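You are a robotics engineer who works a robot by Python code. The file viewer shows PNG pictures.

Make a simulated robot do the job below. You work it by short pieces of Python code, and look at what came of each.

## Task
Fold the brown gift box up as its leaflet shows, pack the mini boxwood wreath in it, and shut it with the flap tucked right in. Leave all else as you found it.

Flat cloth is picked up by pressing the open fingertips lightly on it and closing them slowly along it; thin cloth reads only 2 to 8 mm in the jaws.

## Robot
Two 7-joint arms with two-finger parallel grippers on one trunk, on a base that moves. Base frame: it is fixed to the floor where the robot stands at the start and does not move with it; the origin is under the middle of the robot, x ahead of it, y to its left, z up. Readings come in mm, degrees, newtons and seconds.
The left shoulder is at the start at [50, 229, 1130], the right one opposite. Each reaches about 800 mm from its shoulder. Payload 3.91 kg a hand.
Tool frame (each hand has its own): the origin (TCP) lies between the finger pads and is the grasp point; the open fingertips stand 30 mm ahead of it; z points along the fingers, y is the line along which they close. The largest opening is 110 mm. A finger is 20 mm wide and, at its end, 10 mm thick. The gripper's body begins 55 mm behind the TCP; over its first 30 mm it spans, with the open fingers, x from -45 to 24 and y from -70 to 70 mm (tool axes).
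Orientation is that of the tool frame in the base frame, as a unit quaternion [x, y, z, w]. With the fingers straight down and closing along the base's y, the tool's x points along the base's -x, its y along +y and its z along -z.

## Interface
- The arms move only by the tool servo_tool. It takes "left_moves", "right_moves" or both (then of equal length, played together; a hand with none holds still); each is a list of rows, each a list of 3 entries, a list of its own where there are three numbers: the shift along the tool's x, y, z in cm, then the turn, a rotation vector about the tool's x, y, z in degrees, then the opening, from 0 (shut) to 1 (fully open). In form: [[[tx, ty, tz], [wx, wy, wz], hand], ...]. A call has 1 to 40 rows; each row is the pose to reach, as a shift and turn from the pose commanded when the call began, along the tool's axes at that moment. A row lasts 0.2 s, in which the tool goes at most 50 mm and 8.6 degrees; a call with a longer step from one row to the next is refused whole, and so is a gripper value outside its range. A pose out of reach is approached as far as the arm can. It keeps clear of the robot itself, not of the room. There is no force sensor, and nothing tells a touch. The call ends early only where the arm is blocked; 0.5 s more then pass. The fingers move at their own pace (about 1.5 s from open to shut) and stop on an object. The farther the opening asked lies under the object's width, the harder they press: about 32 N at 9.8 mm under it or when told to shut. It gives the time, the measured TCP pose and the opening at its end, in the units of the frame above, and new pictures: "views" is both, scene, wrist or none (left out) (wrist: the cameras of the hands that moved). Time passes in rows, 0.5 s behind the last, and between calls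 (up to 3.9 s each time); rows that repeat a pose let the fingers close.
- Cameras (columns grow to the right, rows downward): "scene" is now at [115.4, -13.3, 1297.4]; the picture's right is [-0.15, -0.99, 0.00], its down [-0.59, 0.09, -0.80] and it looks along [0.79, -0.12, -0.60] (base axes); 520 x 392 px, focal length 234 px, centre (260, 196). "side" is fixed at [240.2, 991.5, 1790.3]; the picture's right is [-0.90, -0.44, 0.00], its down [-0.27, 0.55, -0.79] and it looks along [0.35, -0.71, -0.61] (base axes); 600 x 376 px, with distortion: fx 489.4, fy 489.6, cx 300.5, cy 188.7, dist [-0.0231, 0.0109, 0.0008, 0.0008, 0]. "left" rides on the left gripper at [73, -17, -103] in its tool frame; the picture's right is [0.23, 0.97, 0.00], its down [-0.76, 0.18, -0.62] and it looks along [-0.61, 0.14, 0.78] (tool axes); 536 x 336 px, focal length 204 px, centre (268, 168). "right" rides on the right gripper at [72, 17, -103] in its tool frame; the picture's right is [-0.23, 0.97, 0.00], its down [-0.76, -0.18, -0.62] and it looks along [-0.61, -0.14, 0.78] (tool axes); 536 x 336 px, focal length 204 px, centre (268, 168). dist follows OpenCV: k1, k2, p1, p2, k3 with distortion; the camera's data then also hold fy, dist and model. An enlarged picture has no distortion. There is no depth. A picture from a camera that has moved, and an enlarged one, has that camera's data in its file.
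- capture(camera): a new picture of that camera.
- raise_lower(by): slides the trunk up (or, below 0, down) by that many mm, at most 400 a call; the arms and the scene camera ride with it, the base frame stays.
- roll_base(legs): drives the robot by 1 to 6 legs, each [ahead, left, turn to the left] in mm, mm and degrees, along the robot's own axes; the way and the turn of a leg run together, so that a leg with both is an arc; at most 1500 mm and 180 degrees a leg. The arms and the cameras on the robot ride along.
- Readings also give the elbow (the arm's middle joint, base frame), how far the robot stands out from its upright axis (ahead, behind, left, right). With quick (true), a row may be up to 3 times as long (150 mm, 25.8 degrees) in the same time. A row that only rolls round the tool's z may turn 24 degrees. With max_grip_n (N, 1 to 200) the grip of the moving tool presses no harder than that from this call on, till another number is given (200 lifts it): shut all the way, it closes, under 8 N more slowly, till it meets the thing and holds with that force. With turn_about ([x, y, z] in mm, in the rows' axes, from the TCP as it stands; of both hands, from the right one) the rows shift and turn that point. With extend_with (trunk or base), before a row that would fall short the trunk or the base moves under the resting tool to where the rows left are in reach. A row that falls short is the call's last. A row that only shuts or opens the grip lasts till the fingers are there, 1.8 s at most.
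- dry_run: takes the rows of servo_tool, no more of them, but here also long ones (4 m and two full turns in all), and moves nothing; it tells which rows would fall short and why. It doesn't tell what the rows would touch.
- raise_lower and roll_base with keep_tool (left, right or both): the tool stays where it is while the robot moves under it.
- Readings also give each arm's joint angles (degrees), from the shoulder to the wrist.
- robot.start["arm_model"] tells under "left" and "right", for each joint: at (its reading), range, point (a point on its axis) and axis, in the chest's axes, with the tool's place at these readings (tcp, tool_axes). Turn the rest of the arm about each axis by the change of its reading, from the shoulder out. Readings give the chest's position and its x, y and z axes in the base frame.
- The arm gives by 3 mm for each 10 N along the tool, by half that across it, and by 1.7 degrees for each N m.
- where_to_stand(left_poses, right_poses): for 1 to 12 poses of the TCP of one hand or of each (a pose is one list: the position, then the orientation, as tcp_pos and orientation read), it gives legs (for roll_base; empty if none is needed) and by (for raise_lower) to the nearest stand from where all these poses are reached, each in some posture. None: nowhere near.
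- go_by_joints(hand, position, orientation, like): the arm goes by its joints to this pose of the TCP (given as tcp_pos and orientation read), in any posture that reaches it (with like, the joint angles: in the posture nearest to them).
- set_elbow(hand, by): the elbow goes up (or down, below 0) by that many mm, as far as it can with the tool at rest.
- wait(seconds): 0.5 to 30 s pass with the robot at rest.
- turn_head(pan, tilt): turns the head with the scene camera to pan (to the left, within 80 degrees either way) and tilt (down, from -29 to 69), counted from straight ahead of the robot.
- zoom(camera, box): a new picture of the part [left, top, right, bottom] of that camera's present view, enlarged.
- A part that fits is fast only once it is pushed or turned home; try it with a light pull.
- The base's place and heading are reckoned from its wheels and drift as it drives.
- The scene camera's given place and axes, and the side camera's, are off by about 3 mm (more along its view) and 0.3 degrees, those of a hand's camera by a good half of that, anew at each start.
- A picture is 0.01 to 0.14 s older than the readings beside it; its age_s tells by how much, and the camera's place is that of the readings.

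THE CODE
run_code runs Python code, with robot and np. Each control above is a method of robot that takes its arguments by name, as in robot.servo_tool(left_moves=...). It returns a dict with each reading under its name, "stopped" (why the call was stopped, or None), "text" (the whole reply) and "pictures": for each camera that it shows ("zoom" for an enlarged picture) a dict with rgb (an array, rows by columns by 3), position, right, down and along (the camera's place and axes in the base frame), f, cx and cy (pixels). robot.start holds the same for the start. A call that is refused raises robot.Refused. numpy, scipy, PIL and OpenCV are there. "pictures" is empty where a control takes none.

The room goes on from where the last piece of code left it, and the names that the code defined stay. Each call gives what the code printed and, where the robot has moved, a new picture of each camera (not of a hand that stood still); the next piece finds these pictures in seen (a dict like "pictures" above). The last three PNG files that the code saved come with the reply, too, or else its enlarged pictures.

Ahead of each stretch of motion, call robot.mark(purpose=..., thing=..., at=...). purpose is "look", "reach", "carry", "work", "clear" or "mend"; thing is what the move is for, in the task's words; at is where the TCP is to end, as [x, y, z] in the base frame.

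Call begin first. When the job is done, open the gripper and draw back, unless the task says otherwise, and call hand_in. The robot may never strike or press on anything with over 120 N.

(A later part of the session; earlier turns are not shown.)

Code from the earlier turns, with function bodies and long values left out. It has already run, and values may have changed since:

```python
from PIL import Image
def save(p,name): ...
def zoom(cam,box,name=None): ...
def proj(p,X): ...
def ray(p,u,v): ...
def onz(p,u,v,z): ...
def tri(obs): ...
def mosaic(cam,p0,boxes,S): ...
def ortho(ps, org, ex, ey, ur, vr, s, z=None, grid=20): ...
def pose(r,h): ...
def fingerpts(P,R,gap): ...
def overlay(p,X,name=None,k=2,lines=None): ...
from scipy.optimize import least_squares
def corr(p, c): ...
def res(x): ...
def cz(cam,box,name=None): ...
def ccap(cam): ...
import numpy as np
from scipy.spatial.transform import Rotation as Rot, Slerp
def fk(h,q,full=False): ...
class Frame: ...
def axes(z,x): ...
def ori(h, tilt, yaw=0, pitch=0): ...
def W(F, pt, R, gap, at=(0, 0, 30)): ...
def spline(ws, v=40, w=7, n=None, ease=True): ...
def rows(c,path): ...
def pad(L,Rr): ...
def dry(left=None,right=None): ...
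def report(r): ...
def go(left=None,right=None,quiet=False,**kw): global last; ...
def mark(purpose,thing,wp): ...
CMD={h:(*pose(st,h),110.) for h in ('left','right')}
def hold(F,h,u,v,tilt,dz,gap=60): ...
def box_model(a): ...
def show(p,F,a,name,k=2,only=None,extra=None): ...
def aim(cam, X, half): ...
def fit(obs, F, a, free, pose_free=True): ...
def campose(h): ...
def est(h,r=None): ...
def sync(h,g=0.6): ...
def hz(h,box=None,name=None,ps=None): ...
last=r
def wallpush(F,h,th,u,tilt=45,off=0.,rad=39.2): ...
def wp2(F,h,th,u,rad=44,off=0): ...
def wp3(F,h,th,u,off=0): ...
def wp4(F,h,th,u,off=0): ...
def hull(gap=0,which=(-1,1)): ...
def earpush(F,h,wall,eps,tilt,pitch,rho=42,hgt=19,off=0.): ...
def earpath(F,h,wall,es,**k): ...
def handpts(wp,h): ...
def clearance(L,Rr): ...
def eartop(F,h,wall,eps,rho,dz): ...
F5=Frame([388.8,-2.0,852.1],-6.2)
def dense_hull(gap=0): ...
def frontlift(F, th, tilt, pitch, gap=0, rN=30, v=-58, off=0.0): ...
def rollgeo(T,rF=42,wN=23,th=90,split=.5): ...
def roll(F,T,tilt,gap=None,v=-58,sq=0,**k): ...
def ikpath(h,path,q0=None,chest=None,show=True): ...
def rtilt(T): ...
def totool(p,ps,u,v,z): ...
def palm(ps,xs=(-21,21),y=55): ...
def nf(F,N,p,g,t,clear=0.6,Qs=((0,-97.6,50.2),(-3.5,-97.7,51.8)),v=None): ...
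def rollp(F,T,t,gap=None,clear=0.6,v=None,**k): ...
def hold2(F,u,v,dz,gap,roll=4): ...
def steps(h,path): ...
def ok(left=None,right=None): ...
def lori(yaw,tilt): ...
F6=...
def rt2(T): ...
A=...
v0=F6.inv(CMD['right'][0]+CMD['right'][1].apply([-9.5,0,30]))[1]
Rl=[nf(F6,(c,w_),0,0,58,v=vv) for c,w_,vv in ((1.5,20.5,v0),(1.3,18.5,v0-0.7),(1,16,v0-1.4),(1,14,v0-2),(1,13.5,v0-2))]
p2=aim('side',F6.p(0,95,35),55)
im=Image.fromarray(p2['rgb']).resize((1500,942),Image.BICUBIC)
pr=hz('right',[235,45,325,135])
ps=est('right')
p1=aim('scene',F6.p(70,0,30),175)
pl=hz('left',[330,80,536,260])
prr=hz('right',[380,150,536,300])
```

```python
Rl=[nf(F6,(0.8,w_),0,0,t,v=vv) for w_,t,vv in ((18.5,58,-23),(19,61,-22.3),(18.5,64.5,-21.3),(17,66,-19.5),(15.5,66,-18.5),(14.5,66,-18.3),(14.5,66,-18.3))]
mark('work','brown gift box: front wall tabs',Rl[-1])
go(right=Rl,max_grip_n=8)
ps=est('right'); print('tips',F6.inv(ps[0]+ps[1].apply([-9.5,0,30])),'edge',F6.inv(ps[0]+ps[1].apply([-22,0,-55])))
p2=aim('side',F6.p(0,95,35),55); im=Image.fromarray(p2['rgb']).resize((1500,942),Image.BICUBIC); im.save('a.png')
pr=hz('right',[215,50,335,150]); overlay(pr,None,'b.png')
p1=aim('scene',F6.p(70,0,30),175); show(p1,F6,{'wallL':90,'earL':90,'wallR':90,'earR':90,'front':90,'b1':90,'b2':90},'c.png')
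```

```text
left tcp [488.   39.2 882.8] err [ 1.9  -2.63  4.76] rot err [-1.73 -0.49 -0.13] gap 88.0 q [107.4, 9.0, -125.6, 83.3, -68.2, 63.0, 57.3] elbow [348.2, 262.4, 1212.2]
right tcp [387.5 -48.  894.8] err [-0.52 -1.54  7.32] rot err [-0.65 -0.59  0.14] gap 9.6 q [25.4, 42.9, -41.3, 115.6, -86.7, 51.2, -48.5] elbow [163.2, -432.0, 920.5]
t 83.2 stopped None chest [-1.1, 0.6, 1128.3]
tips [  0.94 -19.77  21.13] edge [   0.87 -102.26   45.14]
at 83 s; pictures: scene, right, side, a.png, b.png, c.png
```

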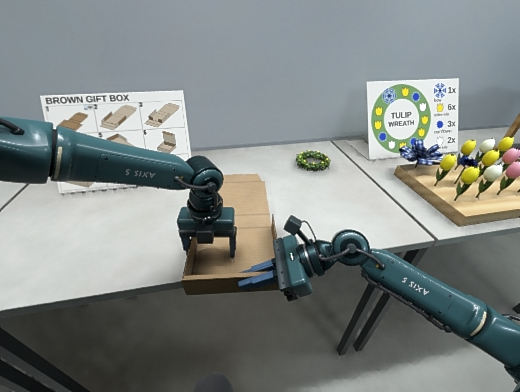

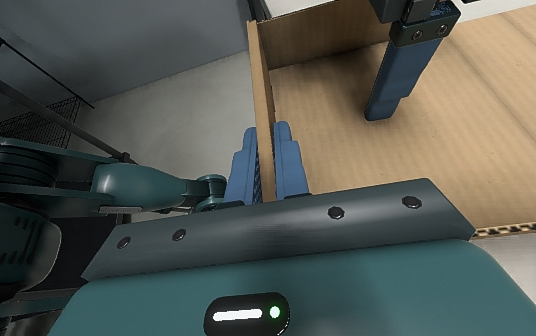

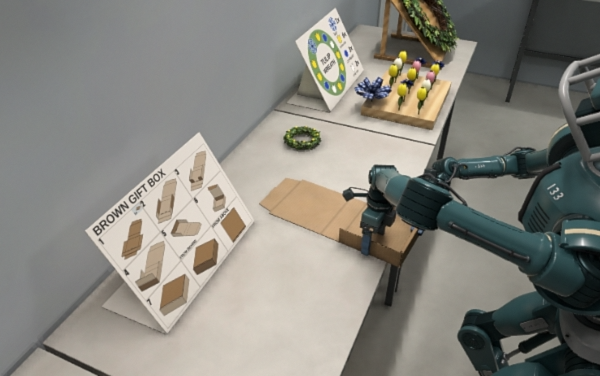

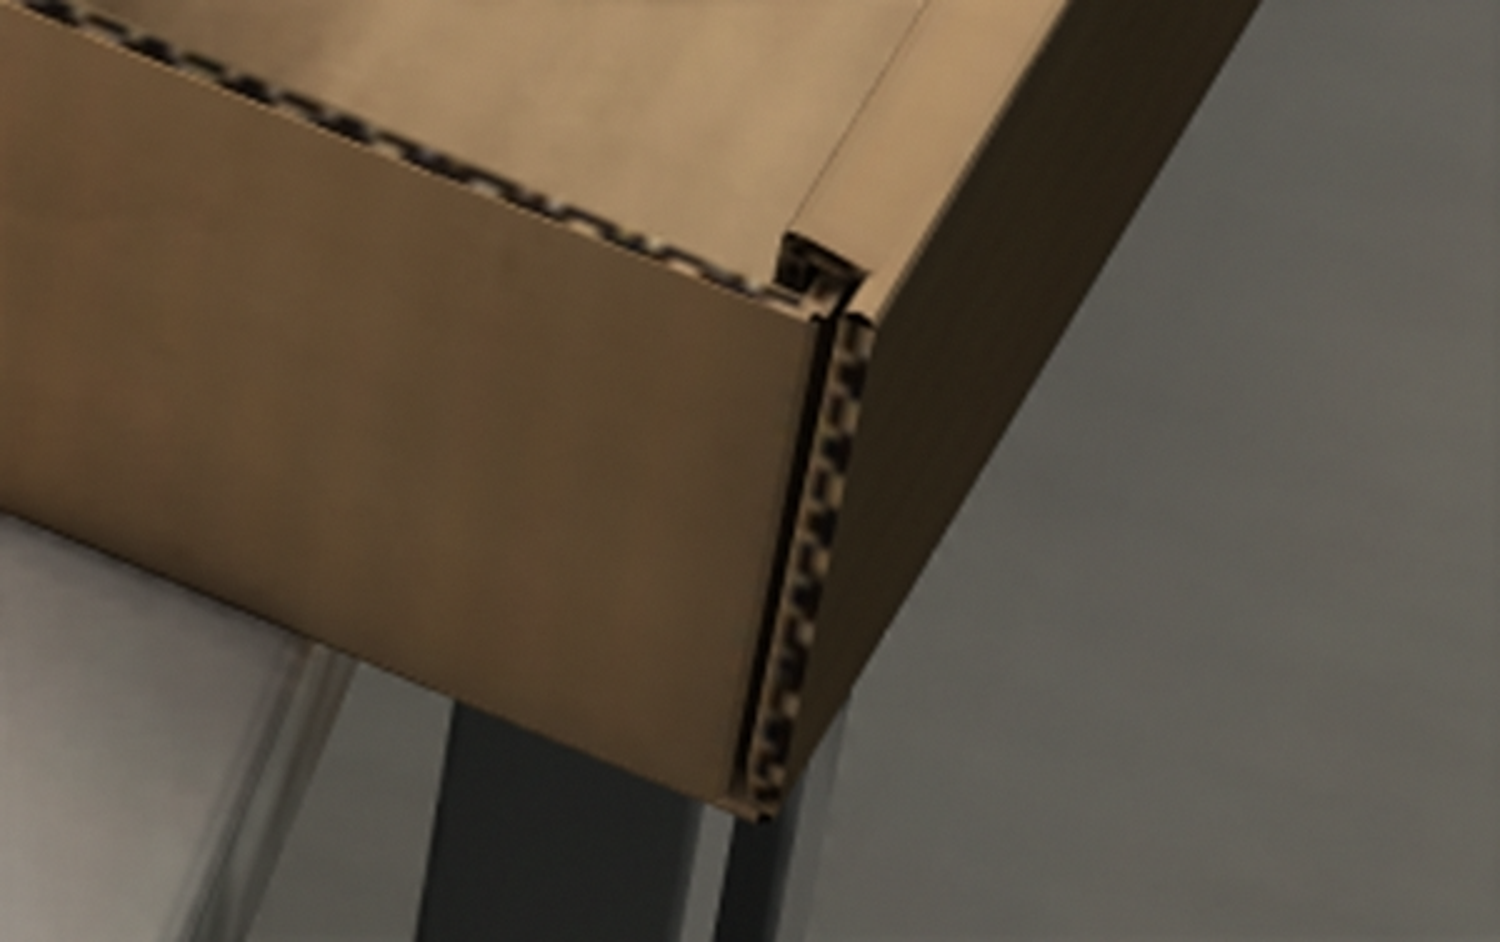

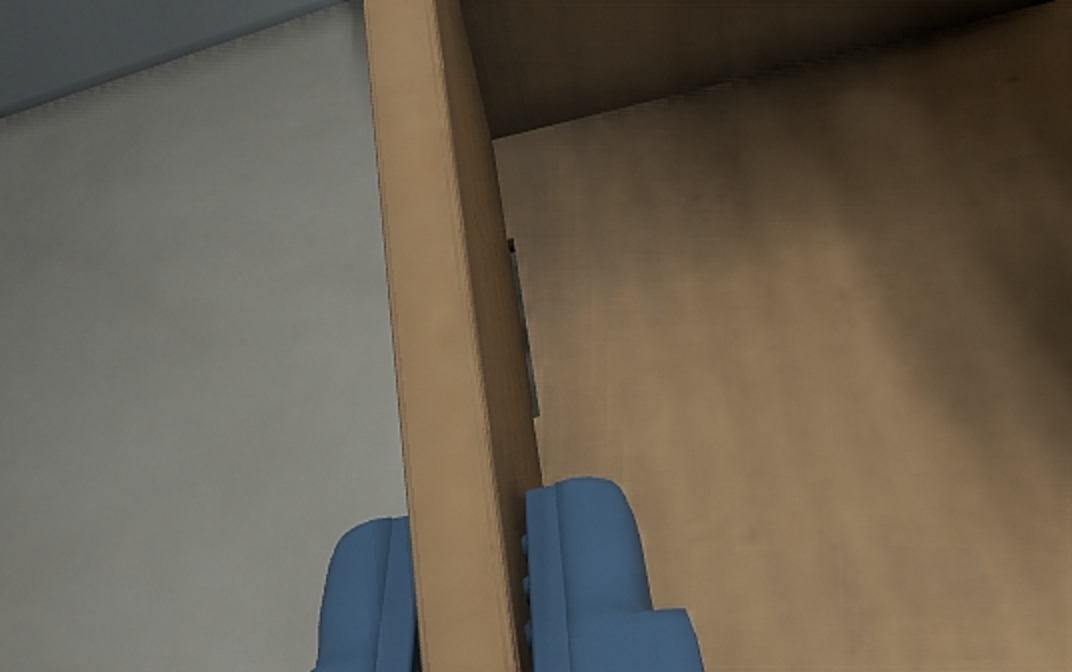

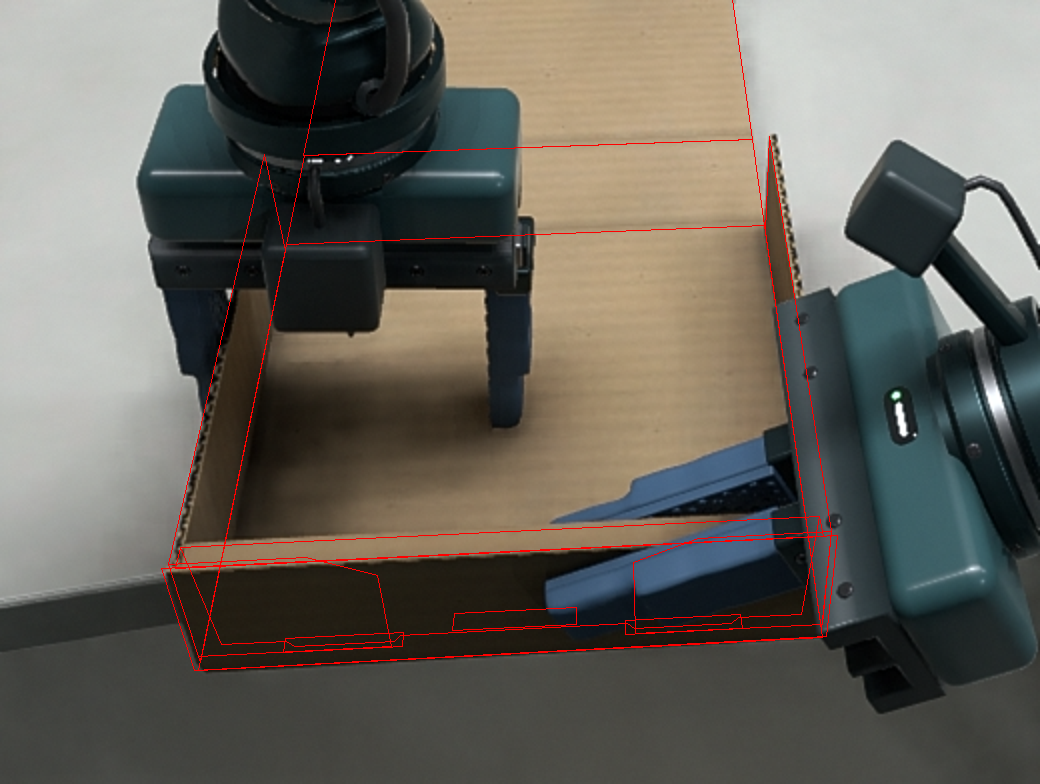

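```python
def yawabout(wp,F,pt,deg):
    Rz=Rot.from_euler('z',deg,degrees=True); c=F.p(*pt); return (c+Rz.apply(wp[0]-c),Rz*wp[1],wp[2])
Rl=[nf(F6,(0.8,19),0,0,66,v=-20.3),nf(F6,(0.8,20.5),0,0,66,v=-20.6),yawabout(nf(F6,(-3.7,20.5),0,14,66,v=-20.6),F6,(-3.5,-97,0),0.8),yawabout(nf(F6,(-3.7,20.5),0,20,66,v=-20.6),F6,(-3.5,-97,0),2.2)]
Rl+=[Rl[-1]]
mark('work','brown gift box: front wall tabs',Rl[-1])
go(right=Rl,max_grip_n=200)
p2=aim('side',F6.p(0,95,35),55); im=Image.fromarray(p2['rgb']).resize((1500,942),Image.BICUBIC); im.save('a.png')
pr=hz('right',[215,50,335,150]); overlay(pr,None,'b.png')
p1=aim('scene',F6.p(70,0,30),175); show(p1,F6,{'wallL':90,'earL':90,'wallR':90,'earR':90,'front':90,'b1':90,'b2':90},'c.png')
```

```text
left tcp [488.2  39.3 882.4] err [ 2.1  -2.53  4.36] rot err [-1.6  -0.27 -0.12] gap 88.0 q [107.4, 9.0, -125.6, 83.3, -68.0, 63.1, 57.2] elbow [349.4, 261.4, 1211.8]
right tcp [390.4 -49.4 892.9] err [-0.88 -0.67 -0.58] rot err [-0.02 -0.13 -0.29] gap 19.9 q [25.7, 42.2, -40.8, 113.6, -83.5, 52.9, -51.9] elbow [167.0, -427.2, 919.8]
t 84.3 stopped None chest [-0.4, 0.3, 1128.9]
at 84 s; pictures: scene, right, side, a.png, b.png, c.png
```

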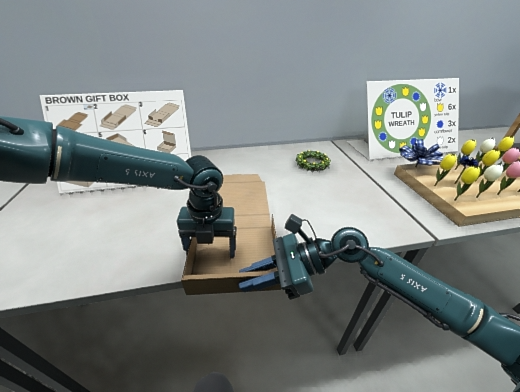

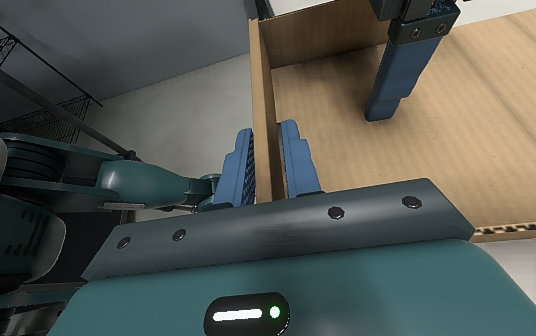

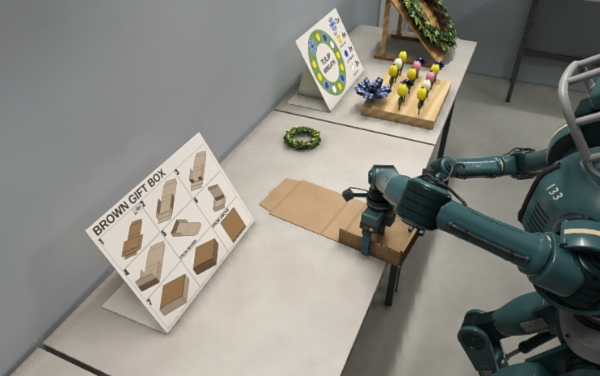

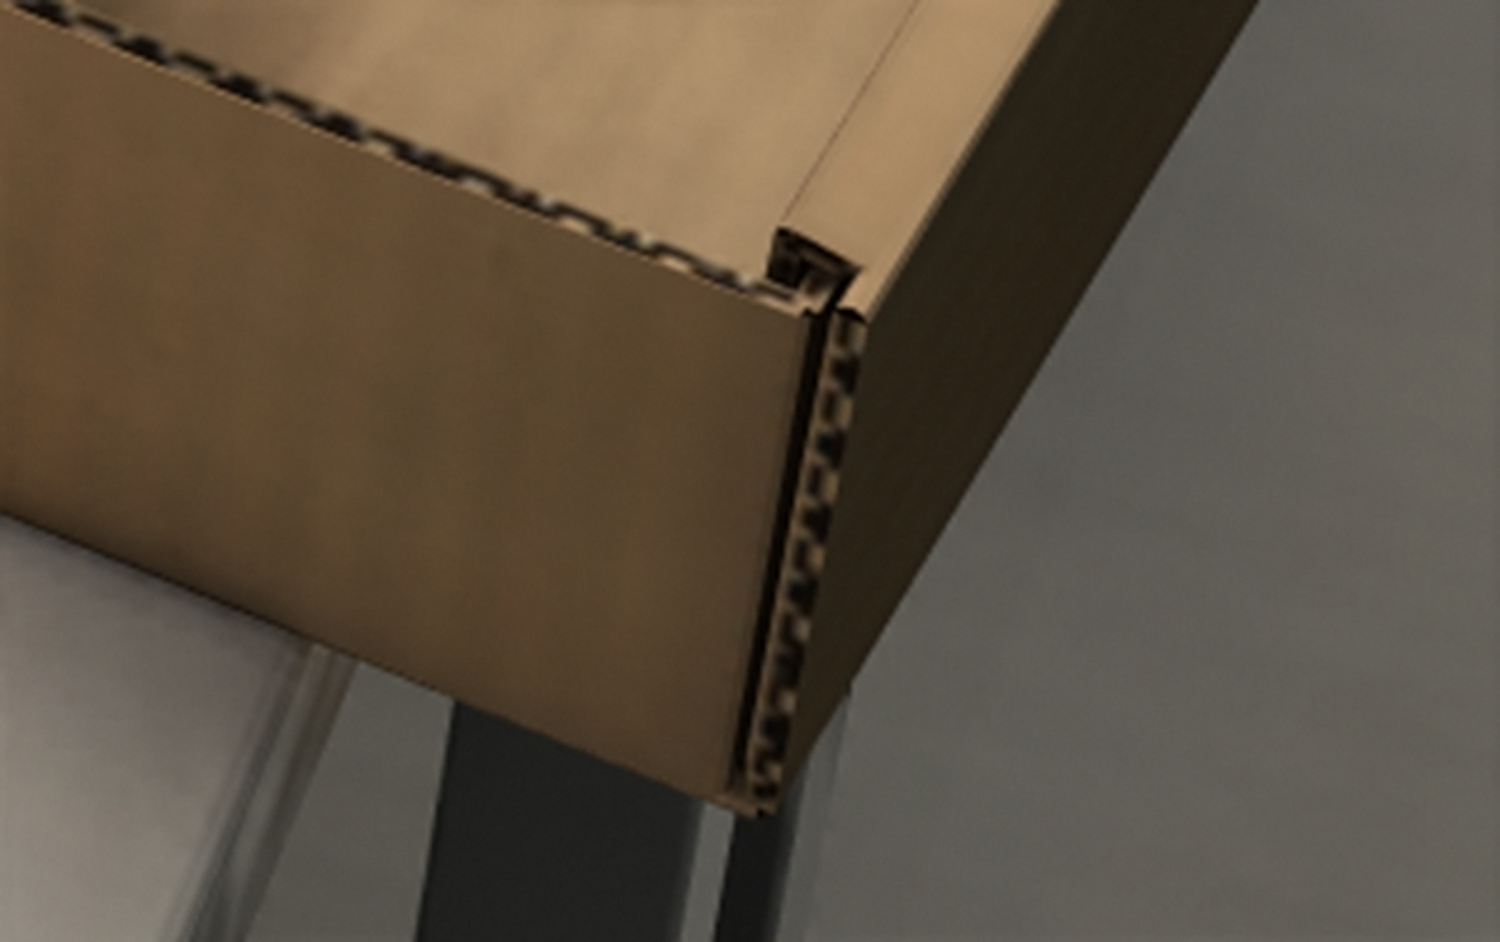

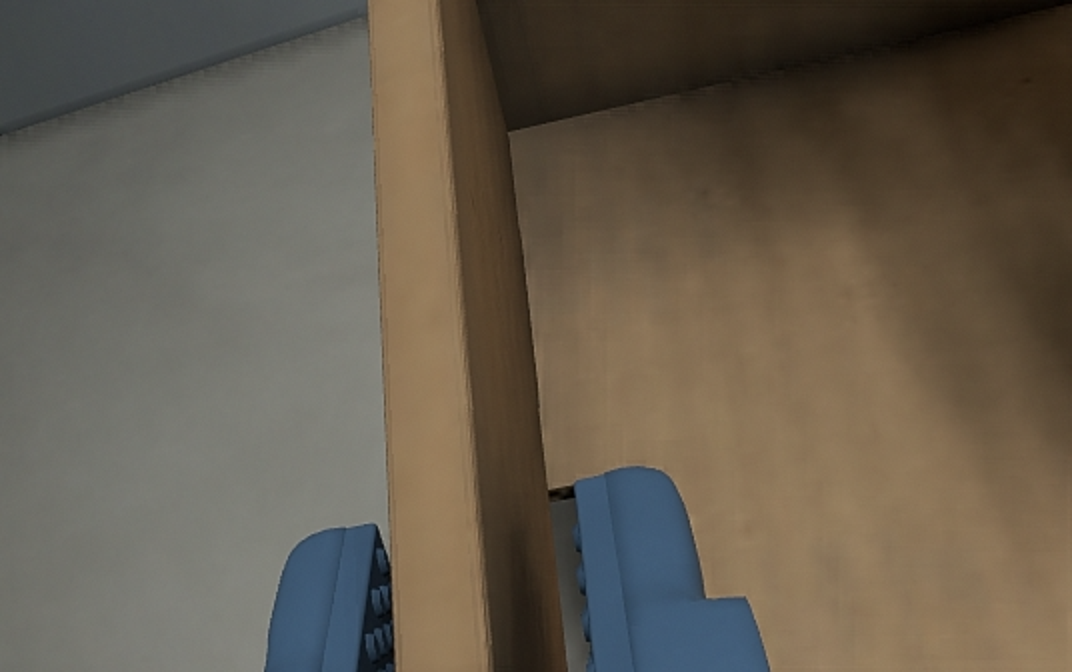

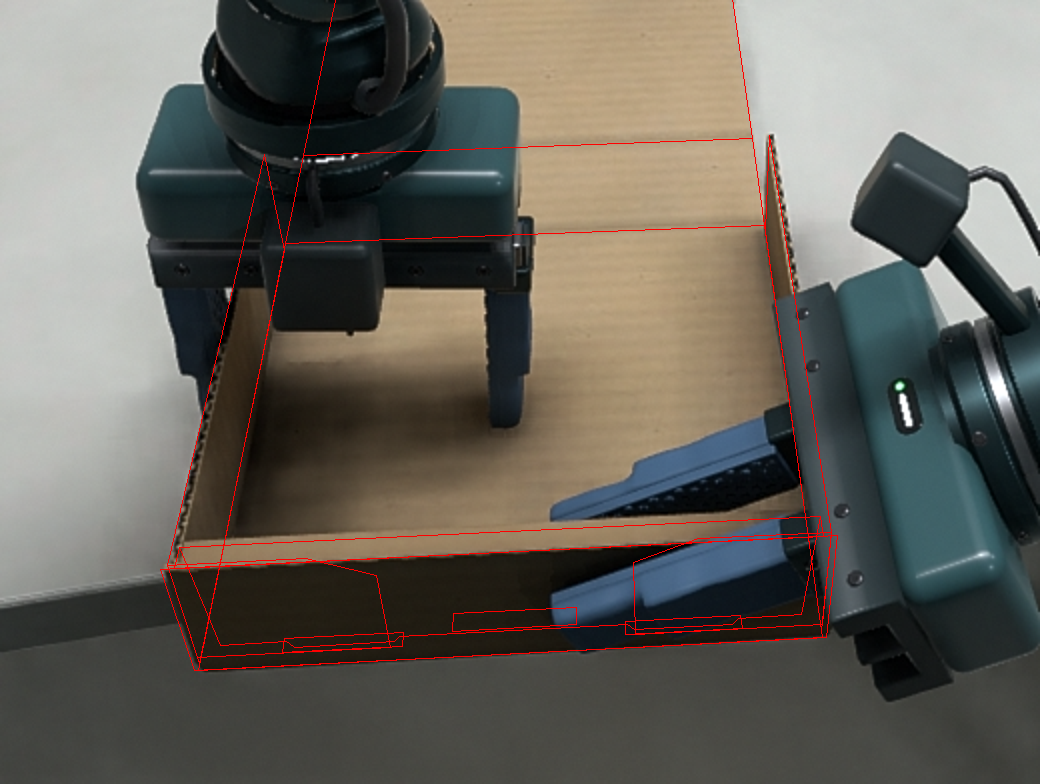

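```python
def onplane(p,u,v,F,axis,val):
    o,d=ray(p,u,v); o=F.inv(o); d=F.R.inv().apply(d); return o+d*(val-o[axis])/d[axis]
for n,q,vv in (('bridge inner',(778,229),93.6),('bridge outer',(860,267),93.7),('outer top',(866,318),97.7),('outer top in',(839,310),97.7),('wall top a',(20,22),97.1),('wall top b',(805,317),97.1),('bottom',(765,815),96.5)):
    print(n,onplane(p2,q[0]/2.5,q[1]/2.5,F6,1,vv))
```

```text
bridge inner [ 4.81 93.6  55.2 ]
bridge outer [-1.64 93.7  54.78]
outer top [-3.81 97.7  54.16]
outer top in [-1.76 97.7  53.9 ]
wall top a [62.66 97.1  49.56]
wall top b [ 0.77 97.1  51.33]
bottom [-2.61 96.5   0.3 ]
at 84 s; pictures: none, as the robot has not moved
```

```python
WC=np.array([893,-348,850.])
FW=Frame(WC,0)
def wgrasp(F,c,yaw,gap,dz=4,tilt=38,back=0,r=52):
    R=ori('right',tilt,yaw,0); a=np.radians(yaw)
    wp=W(F,np.array(c,float)+[r*np.cos(a),r*np.sin(a),0],R,gap,at=(0,0,18))
    low=(wp[0]+wp[1].apply([-9.5,0,30]))[2]
    return (wp[0]+[0,0,F.O[2]+dz-low]-wp[1].apply([0,0,back]),wp[1],gap)
def pl7(wp): return [float(a) for a in wp[0]]+[float(a) for a in wp[1].as_quat()]
g=wgrasp(FW,[0,0,0],-110,60)
pz=wgrasp(F6,[100,-5,0],-25,30)
lidp=W(F6,[355,-55,102],ori('right',90,0,-80),30)
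Lpin=W(F6,[55,96.5,20],axes([0,0,-1],[1,0,0]),2)
Lup=W(F6,[48,96.5,76],Rot.from_euler('y',-12,degrees=True)*axes([0,0,-1],[1,0,0]),2)
print(g[0],pz[0],lidp[0])
print(robot.where_to_stand(right_poses=[pl7(g),pl7(pz),pl7(lidp)],left_poses=[pl7(Lpin),pl7(Lup)])['text'])
ch=[150,0,1129]
print('R'); ikpath('right',spline([CMD['right'],(g[0]+[0,0,80],g[1],60),g])[::4]+[g]+spline([g,(g[0]+[0,0,80],g[1],60),pz])[::5]+[pz]+spline([pz,lidp])[::5]+[lidp],q0=[60,45,-70,105,-90,60,-30],chest=ch)
print('L'); ikpath('left',[Lpin,Lup],chest=ch);
```

```text
[ 864.8  -393.07  883.49] [529.5  -54.69 885.59] [ 736.74 -122.04  954.1 ]
legs: [[225.0, 0.0, 0.0], [0.0, 0.0, 15.0]]
by: 100.0
R
[ 42.  69. -79. 140. -96.  19. -34.] err 0.0 elbow [ 289. -511. 1035.]
[  50.   77.  -69.  130. -105.   25.    3.] err 0.1 elbow [ 273. -527. 1078.]
[  59.   68.  -64.  114. -118.   45.   31.] err 0.0 elbow [ 316. -511. 1069.]
[  67.   56.  -63.   92. -124.   60.   38.] err 0.0 elbow [ 378. -475. 1062.]
[  73.   44.  -64.   69. -128.   66.   38.] err 0.0 elbow [ 428. -431. 1069.]
[  77.   36.  -64.   52. -130.   65.   35.] err 0.0 elbow [ 456. -398. 1080.]
[  72.   34.  -66.   48. -132.   58.   36.] err 0.0 elbow [ 456. -388. 1056.]
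[  71.   34.  -66.   46. -132.   56.   37.] err 0.0 elbow [ 456. -385. 1049.]
[  72.   34.  -66.   48. -132.   58.   36.] err 0.0 elbow [ 456. -388. 1056.]
[  77.   37.  -64.   55. -130.   66.   35.] err 0.0 elbow [ 453. -402. 1078.]
[  71.   47.  -65.   80. -127.   68.   37.] err 0.0 elbow [ 415. -444. 1066.]
[  65.   56.  -67.  108. -121.   63.   32.] err 0.0 elbow [ 375. -475. 1058.]
[  59.   50.  -75.  129. -125.   59.   22.] err 0.0 elbow [ 386. -454. 1023.]
[  58.   48.  -76.  130. -126.   59.   22.] err 0.0 elbow [ 392. -445. 1015.]
[  58.   49.  -75.  128. -122.   57.   20.] err 0.0 elbow [ 390. -449. 1018.]
[ 54.  49. -63. 103. -74.  50.  -6.] err 0.0 elbow [ 382. -450. 1008.]
[ 52.  38. -54.  73. -43.  62. -15.] err 0.0 elbow [ 407. -409.  984.]
[ 54.  32. -52.  57. -33.  68. -13.] err 0.0 elbow [ 428. -379.  981.]
L
[ 119.   23. -126.  130.  -83.   55.   91.] err 0.0 elbow [ 461.  336. 1260.]
[ 128.   25. -120.  140.  -88.   59.  103.] err 0.0 elbow [ 431.  346. 1300.]
at 84 s; pictures: scene, side
```

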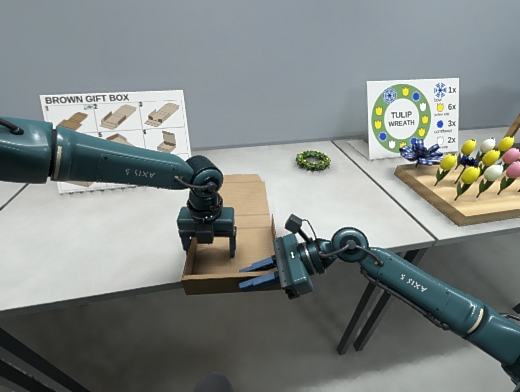

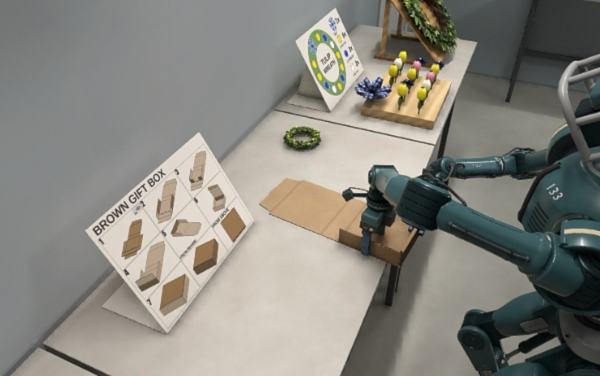

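```python
DX=135
g=wgrasp(FW,[0,0,0],-110,60)
pre=wgrasp(FW,[0,0,0],-110,60,dz=50,back=40); preR=(pre[0]-[DX,0,0],pre[1],60)
Ra=[yawabout(nf(F6,N,0,gp,t,v=vv),F6,(-3.5,-97,0),1.5) for N,gp,t,vv in (((-6.5,21.5),24,66,-22),((-12,28),30,65,-25),((-14,44),30,63,-32),((-14,64),30,60,-42))]
Rb=spline([Ra[-1],W(F6,[45,-110,100],ori('right',52,-25),40),preR],v=[30,40],ease=False)
Lwait=W(F6,[50-DX,135,105],axes([0,0,-1],[1,0,0]),30)
La=[CMD['left']]*3+[hold2(F5,92,6,-2,92),hold2(F5,92,6,6,100),hold2(F5,92,8,30,104),hold2(F5,88,12,58,104)]
Lb=spline([La[-1],Lwait],v=30,ease=False)
print(clearance(La+Lb,Ra+Rb))
if ok(left=La+Lb,right=Ra+Rb):
    mark('clear','brown gift box',preR)
    go(left=La+Lb,right=Ra+Rb)
    A={'wallL':88,'earL':90,'wallR':88,'earR':90,'front':88,'b1':90,'b2':88}
    p1=aim('scene',F6.p(70,0,30),175); show(p1,F6,A,'a.png')
    p2=aim('side',F6.p(30,40,30),130); overlay(p2,None,'b.png')
```

```text
[ 53.  51.  50.  51.  59.  73.  96. 113. 141. 172. 207. 235. 272. 313.
 334. 353. 372. 385. 405. 433.]
deg [0.0, 0.0, 0.0, 0.0, 0.0, 0.0, 0.0, 0.6, 0.6, 0.6, 0.6, 0.6, 0.6, 0.6] mm [0, 0, 0, 6, 9, 24, 29, 27, 27, 27, 27, 27, 27, 27]
deg [0.7, 1.0, 2.0, 3.0, 7.1, 7.0, 6.7, 6.3, 6.0, 6.2, 6.4, 6.5, 6.6, 6.7, 6.9, 7.0, 7.1, 7.2, 7.4, 7.5] mm [2, 8, 18, 23, 20, 21, 21, 21, 22, 23, 25, 27, 29, 31, 33, 35, 37, 39, 41, 43]
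DRY 20 rows: every row is in reach
left tcp [321.9 137.2 988.5] err [ 3.04 -0.33  1.4 ] rot err [-0.22  0.24 -0.22] gap 30.5 q [133.5, 36.8, -126.1, 130.6, -66.3, 64.4, 71.9] elbow [245.3, 401.4, 1297.5]
right tcp [ 706.9 -382.3  959.9] err [ 0.24  2.35 -1.11] rot err [-0.03 -0.04 -0.1 ] gap 60.0 q [67.3, 31.3, -41.3, 55.4, -146.8, 72.9, 30.5] elbow [305.4, -379.7, 1039.1]
t 89.6 stopped None chest [-0.9, 0.5, 1129.9]
at 90 s; pictures: scene, right, left, side, a.png, b.png
```

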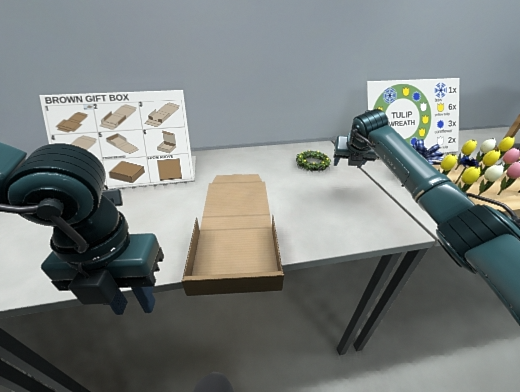

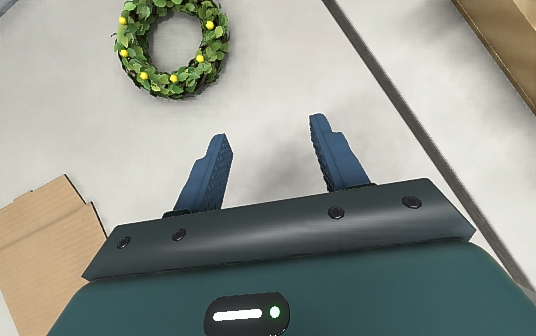

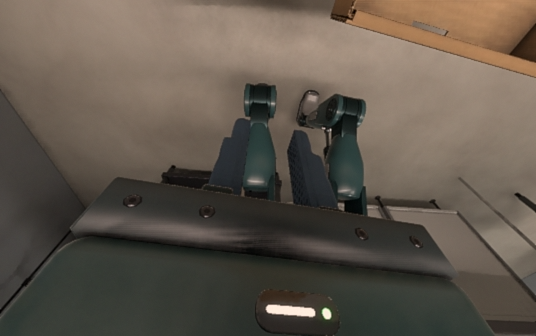

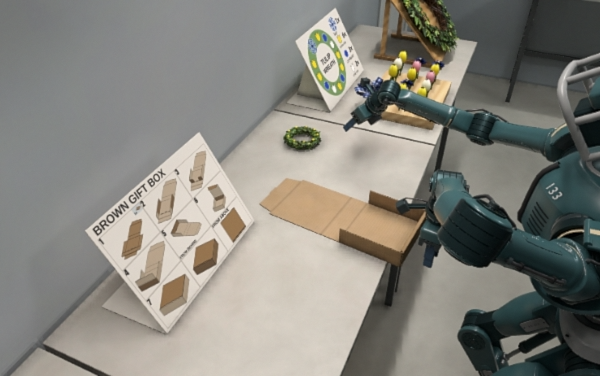

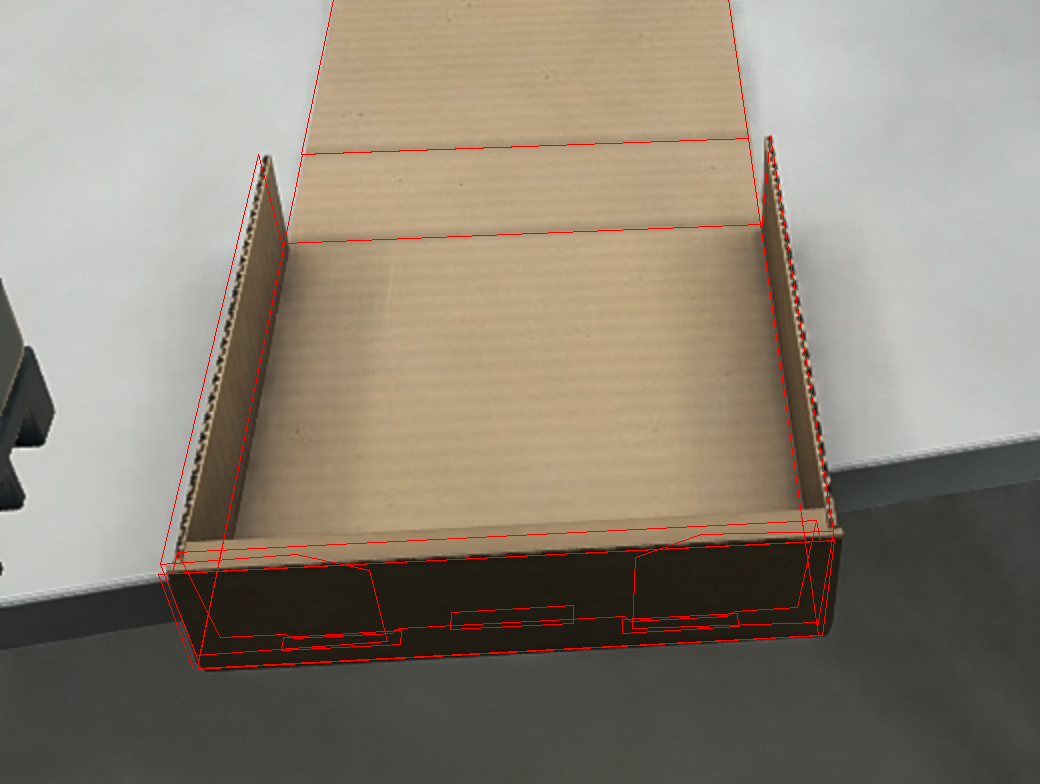

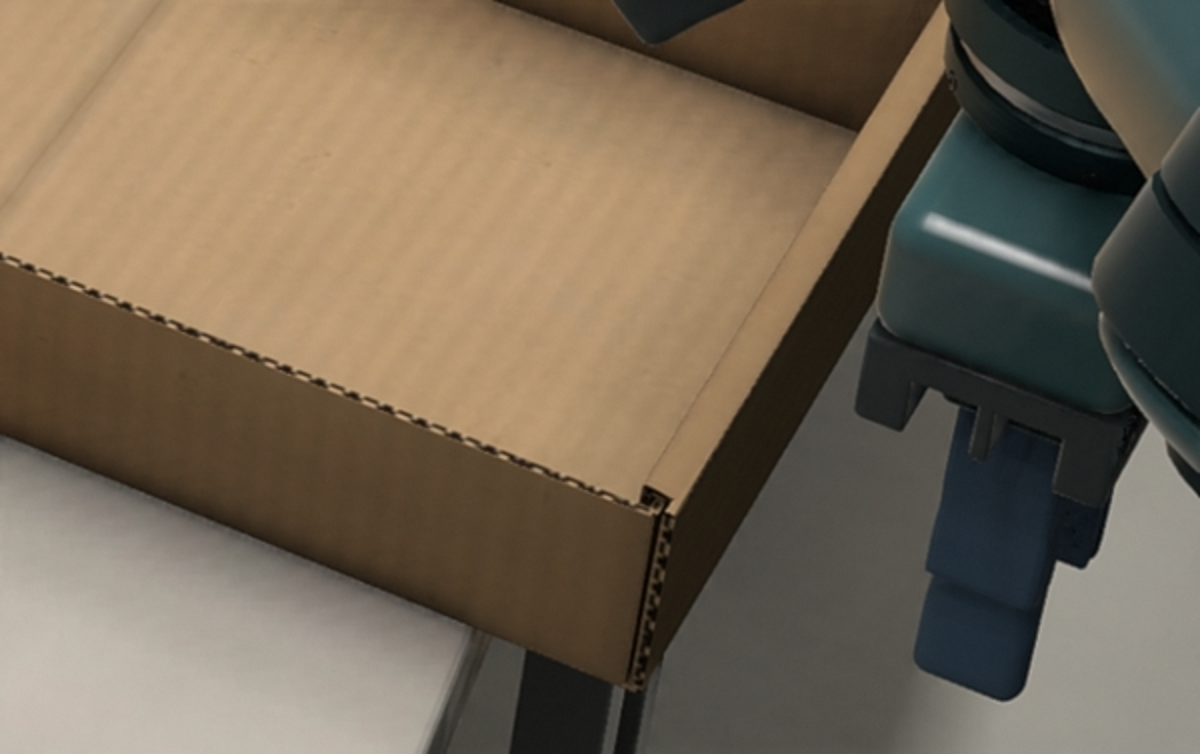

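```python
sync('left',0.8); sync('right',0.7)
b0=np.array(last['robot x, y, heading'])
robot.mark(purpose='reach',thing='mini boxwood wreath',at=[round(float(a),1) for a in pre[0]])
last=r=robot.roll_base(legs=[[DX,0,0]])
b1=np.array(r['robot x, y, heading']); print(b0,b1,r['stopped'])
Rz=Rot.from_euler('z',b1[2]-b0[2],degrees=True)
for h in CMD:
    c=CMD[h]; CMD[h]=(np.append(b1[:2],0)+Rz.apply(c[0]-np.append(b0[:2],0)),Rz*c[1],c[2])
report(r); sync('left',0.5); sync('right',0.5)
pr=hz('right',ps=CMD['right'])
ring=lambda c,rr,z:[np.array([c[0]+rr*np.cos(a),c[1]+rr*np.sin(a),z]) for a in np.linspace(0,2*np.pi,40)]
overlay(pr,None,'a.png',2,[np.array(ring(WC,52,880)),np.array(ring(WC,68,865)),np.array(ring(WC,36,865))])
A={'wallL':90.5,'earL':90,'wallR':89.5,'earR':90,'front':90,'b1':88,'b2':90}
p1=aim('scene',F6.p(90,0,30),150); show(p1,F6,A,'b.png')
```

```text
sync left [ 2.72 -0.58  0.94] [-0.22  0.24 -0.22]
sync right [-0.66  2.02 -1.1 ] [-0.03 -0.04 -0.1 ]
[-2.5 -3.8  0. ] [134.7   0.8  -0.4] None
left tcp [456.2 135.6 987.5] err [-3.01 -3.8  -0.35] rot err [-0.04  0.05  0.24] gap 30.5 q [133.6, 36.8, -126.1, 130.8, -66.4, 64.4, 72.0] elbow [381.7, 400.5, 1295.8]
right tcp [ 839.8 -385.9  959.7] err [-0.93 -2.32 -0.54] rot err [0.05 0.09 0.26] gap 60.0 q [67.4, 31.3, -41.3, 55.3, -146.7, 72.9, 30.4] elbow [438.6, -378.5, 1037.4]
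t 91.5 stopped None chest [134.6, -0.7, 1129.8]
sync left [-3.67 -3.86 -0.46] [-0.04  0.05  0.24]
sync right [-1.29 -2.86 -0.46] [0.05 0.09 0.26]
at 92 s; pictures: scene, right, left, side, a.png, b.png
```

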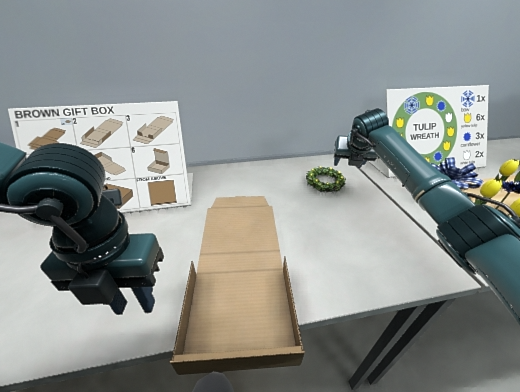

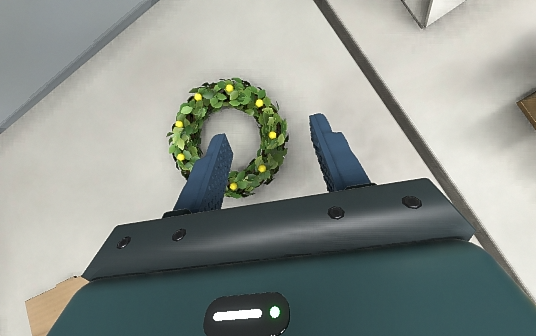

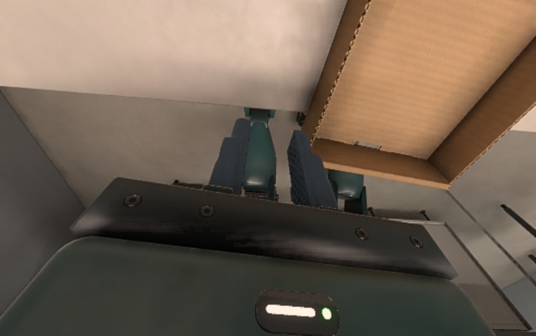

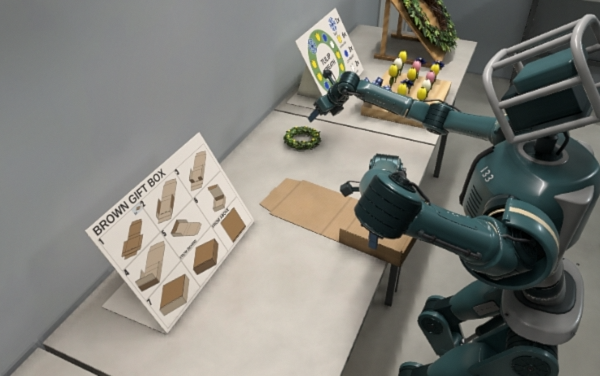

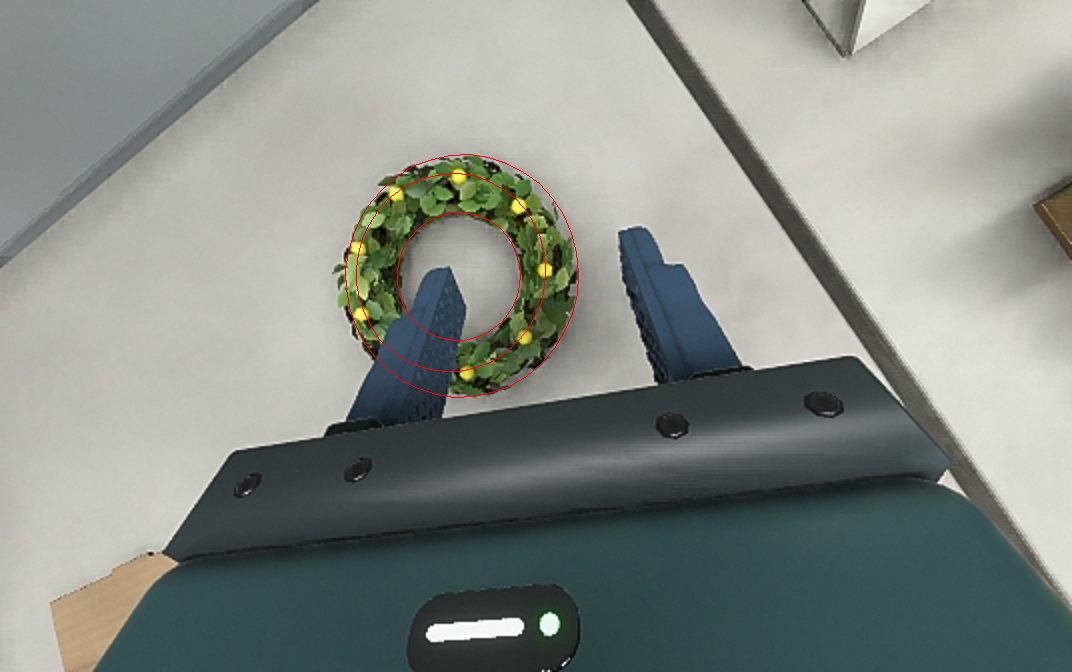

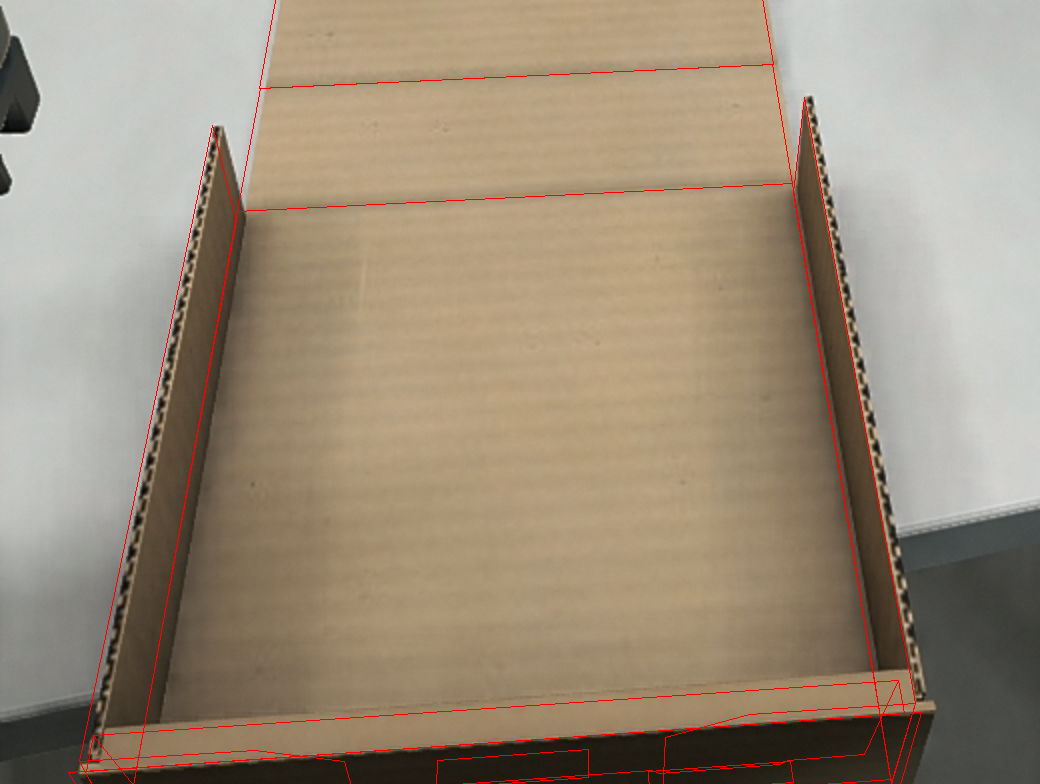

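```python
sync('left',0.9); sync('right',0.9)
pr=hz('right',ps=CMD['right'])
B_=np.array([onz(pr,u/2,v/2,880) for u,v in ((459,177),(396,194),(357,248),(361,314),(467,373),(524,338),(545,270),(519,206))])
sol=least_squares(lambda x:np.linalg.norm(B_[:,:2]-x[:2],axis=1)-x[2],[893,-348,52]); print(sol.x,sol.fun)
FW=Frame([sol.x[0],sol.x[1],850],0)
g=wgrasp(FW,[0,0,0],-110,58,r=50.5)
Rp=spline([CMD['right'],wgrasp(FW,[0,0,0],-110,58,dz=22,back=14,r=50.5),g],v=[25,12])
if ok(right=Rp):
    mark('reach','mini boxwood wreath',g)
    go(right=Rp,quiet=True)
    go(right=[(g[0],g[1],0)],max_grip_n=15)
    pr=hz('right',[110,20,430,220]); overlay(pr,None,'a.png')
```

```text
sync left [-1.83 -1.93 -0.23] [-0.02  0.02  0.12]
sync right [-0.64 -1.43 -0.23] [0.02 0.04 0.13]
[ 891.33 -347.57   52.4 ] [-0.37 -0.14  0.55 -0.19 -0.34  0.28  0.08  0.13]
deg [0.1, 0.1, 0.0, 0.0, 0.0, 0.0] mm [14, 24, 17, 13, 10, 3]
DRY 6 rows: every row is in reach
left tcp [456.4 135.7 987.6] err [ 0.67 -0.04  0.18] rot err [-0.    0.    0.13] gap 30.5 q [133.7, 36.9, -126.0, 130.7, -66.2, 64.5, 71.9] elbow [381.7, 400.5, 1295.8]
right tcp [ 864.3 -390.5  884.4] err [0.66 0.73 0.91] rot err [ 0.03  0.06 -0.22] gap 35.1 q [67.8, 25.6, -46.9, 37.4, -144.7, 57.9, 28.0] elbow [453.6, -348.8, 1033.1]
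t 94.9 stopped None chest [134.1, -0.0, 1129.7]
at 95 s; pictures: scene, right, side, a.png
```

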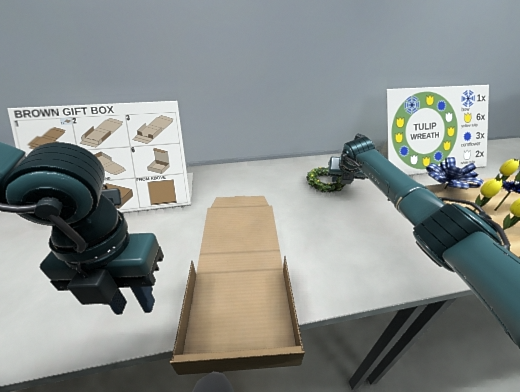

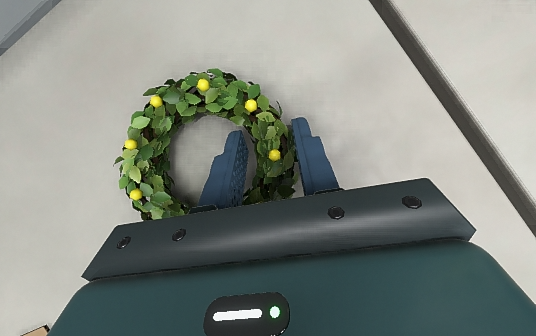

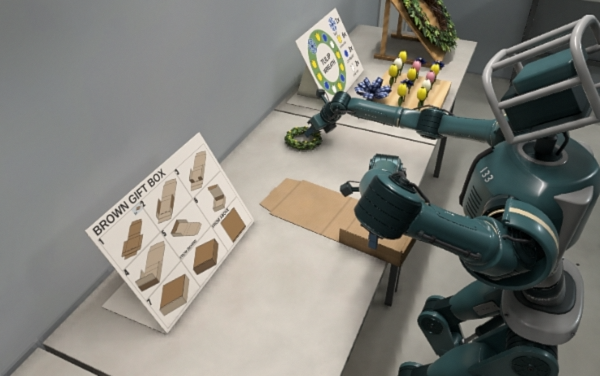

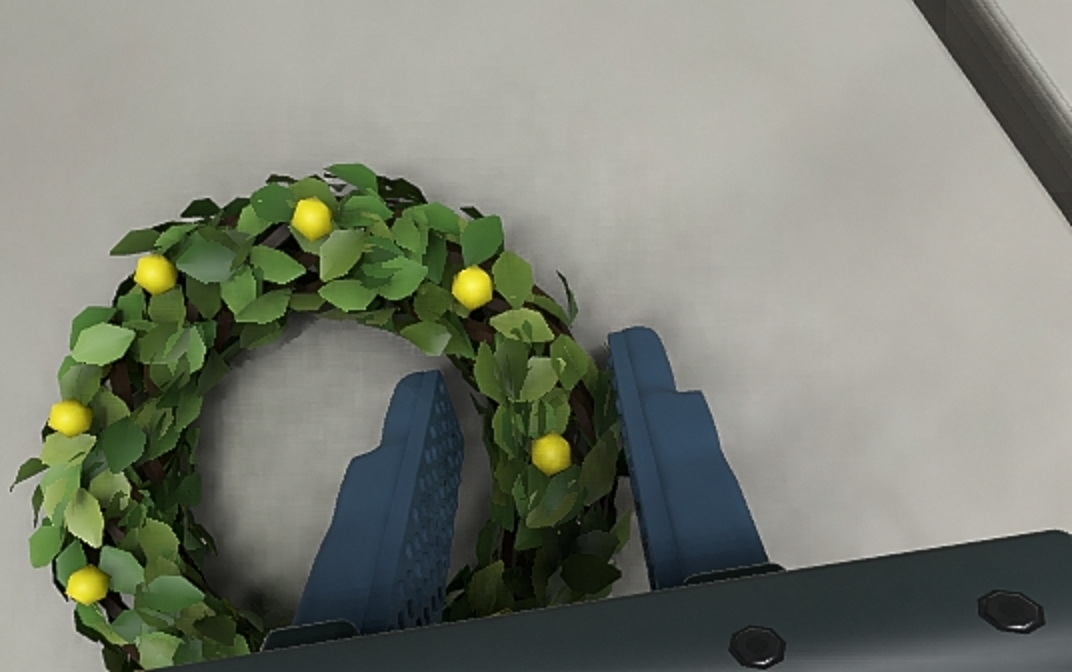

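```python
F7,A7=fit([(p1,'wallL',2,218/2,127/2),(p1,'wallR',2,809/2,97/2),(p1,'front',2,80/2,770/2),(p1,'front',1,935/2,707/2),(p1,'base',2,245/2,212/2),(p1,'base',3,797/2,185/2),(p1,'wallR',1,921/2,697/2),(p1,'wallL',1,95/2,761/2)],F6,A,['wallL','wallR','front'])
def wg(F,c,yaw,dz,gap=0): return wgrasp(F,c,yaw,gap,dz=dz,r=50.5)
endR=wg(F7,[99,-3,0],-25-0,64)
Rp=spline([CMD['right'],wg(FW,[-8,4,0],-109,40),wg(FW,[-110,90,0],-85,82),wg(F7,[170,-70,0],-42,80),endR],v=[20,38,38,25],w=6.5)
print(clearance(None,Rp+[wg(F7,[99,-3,0],-25,4)]))
if ok(right=Rp):
    mark('carry','mini boxwood wreath',endR)
    go(right=Rp)
    pr=hz('right',ps=CMD['right']); show(pr,F7,A7,'a.png')
    p2=aim('side',F7.p(100,0,60),200); overlay(p2,None,'b.png',2,[np.array(ring(F7.p(99,-3,0),52,852.1+60+30))])
```

```text
fit O [390.96  -7.62 852.1 ] deg -5.05 {'wallL': np.float64(90.6), 'wallR': np.float64(90.7), 'front': np.float64(90.4)} res mm [0.58 0.45 0.35 0.45 0.33 1.13 0.78 0.53]
[447. 444. 437. 421. 404. 389. 371. 344. 316. 286. 254. 225. 199. 178.
 158. 141. 127. 121. 129.]
deg [0.1, 0.6, 1.8, 5.7, 7.8, 7.5, 5.8, 5.7, 5.6, 5.5, 5.4, 5.1, 4.8, 4.5, 4.3, 4.1, 3.9, 1.9] mm [11, 20, 18, 30, 37, 37, 34, 37, 39, 40, 39, 36, 32, 28, 26, 24, 22, 11]
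DRY 18 rows: every row is in reach
left tcp [456.4 135.6 987.6] err [ 0.67 -0.14  0.18] rot err [-0.    0.    0.01] gap 30.5 q [133.7, 36.9, -126.0, 130.7, -66.2, 64.5, 71.9] elbow [381.7, 400.5, 1295.8]
right tcp [528.  -53.1 946.7] err [0.52 1.11 1.11] rot err [-0.34 -0.11 -0.35] gap 0.1 q [49.4, 39.6, -52.5, 129.6, -119.2, 78.4, 14.2] elbow [379.4, -413.0, 974.6]
t 99.0 stopped None chest [134.1, -0.1, 1129.7]
at 99 s; pictures: scene, right, side, a.png, b.png
```

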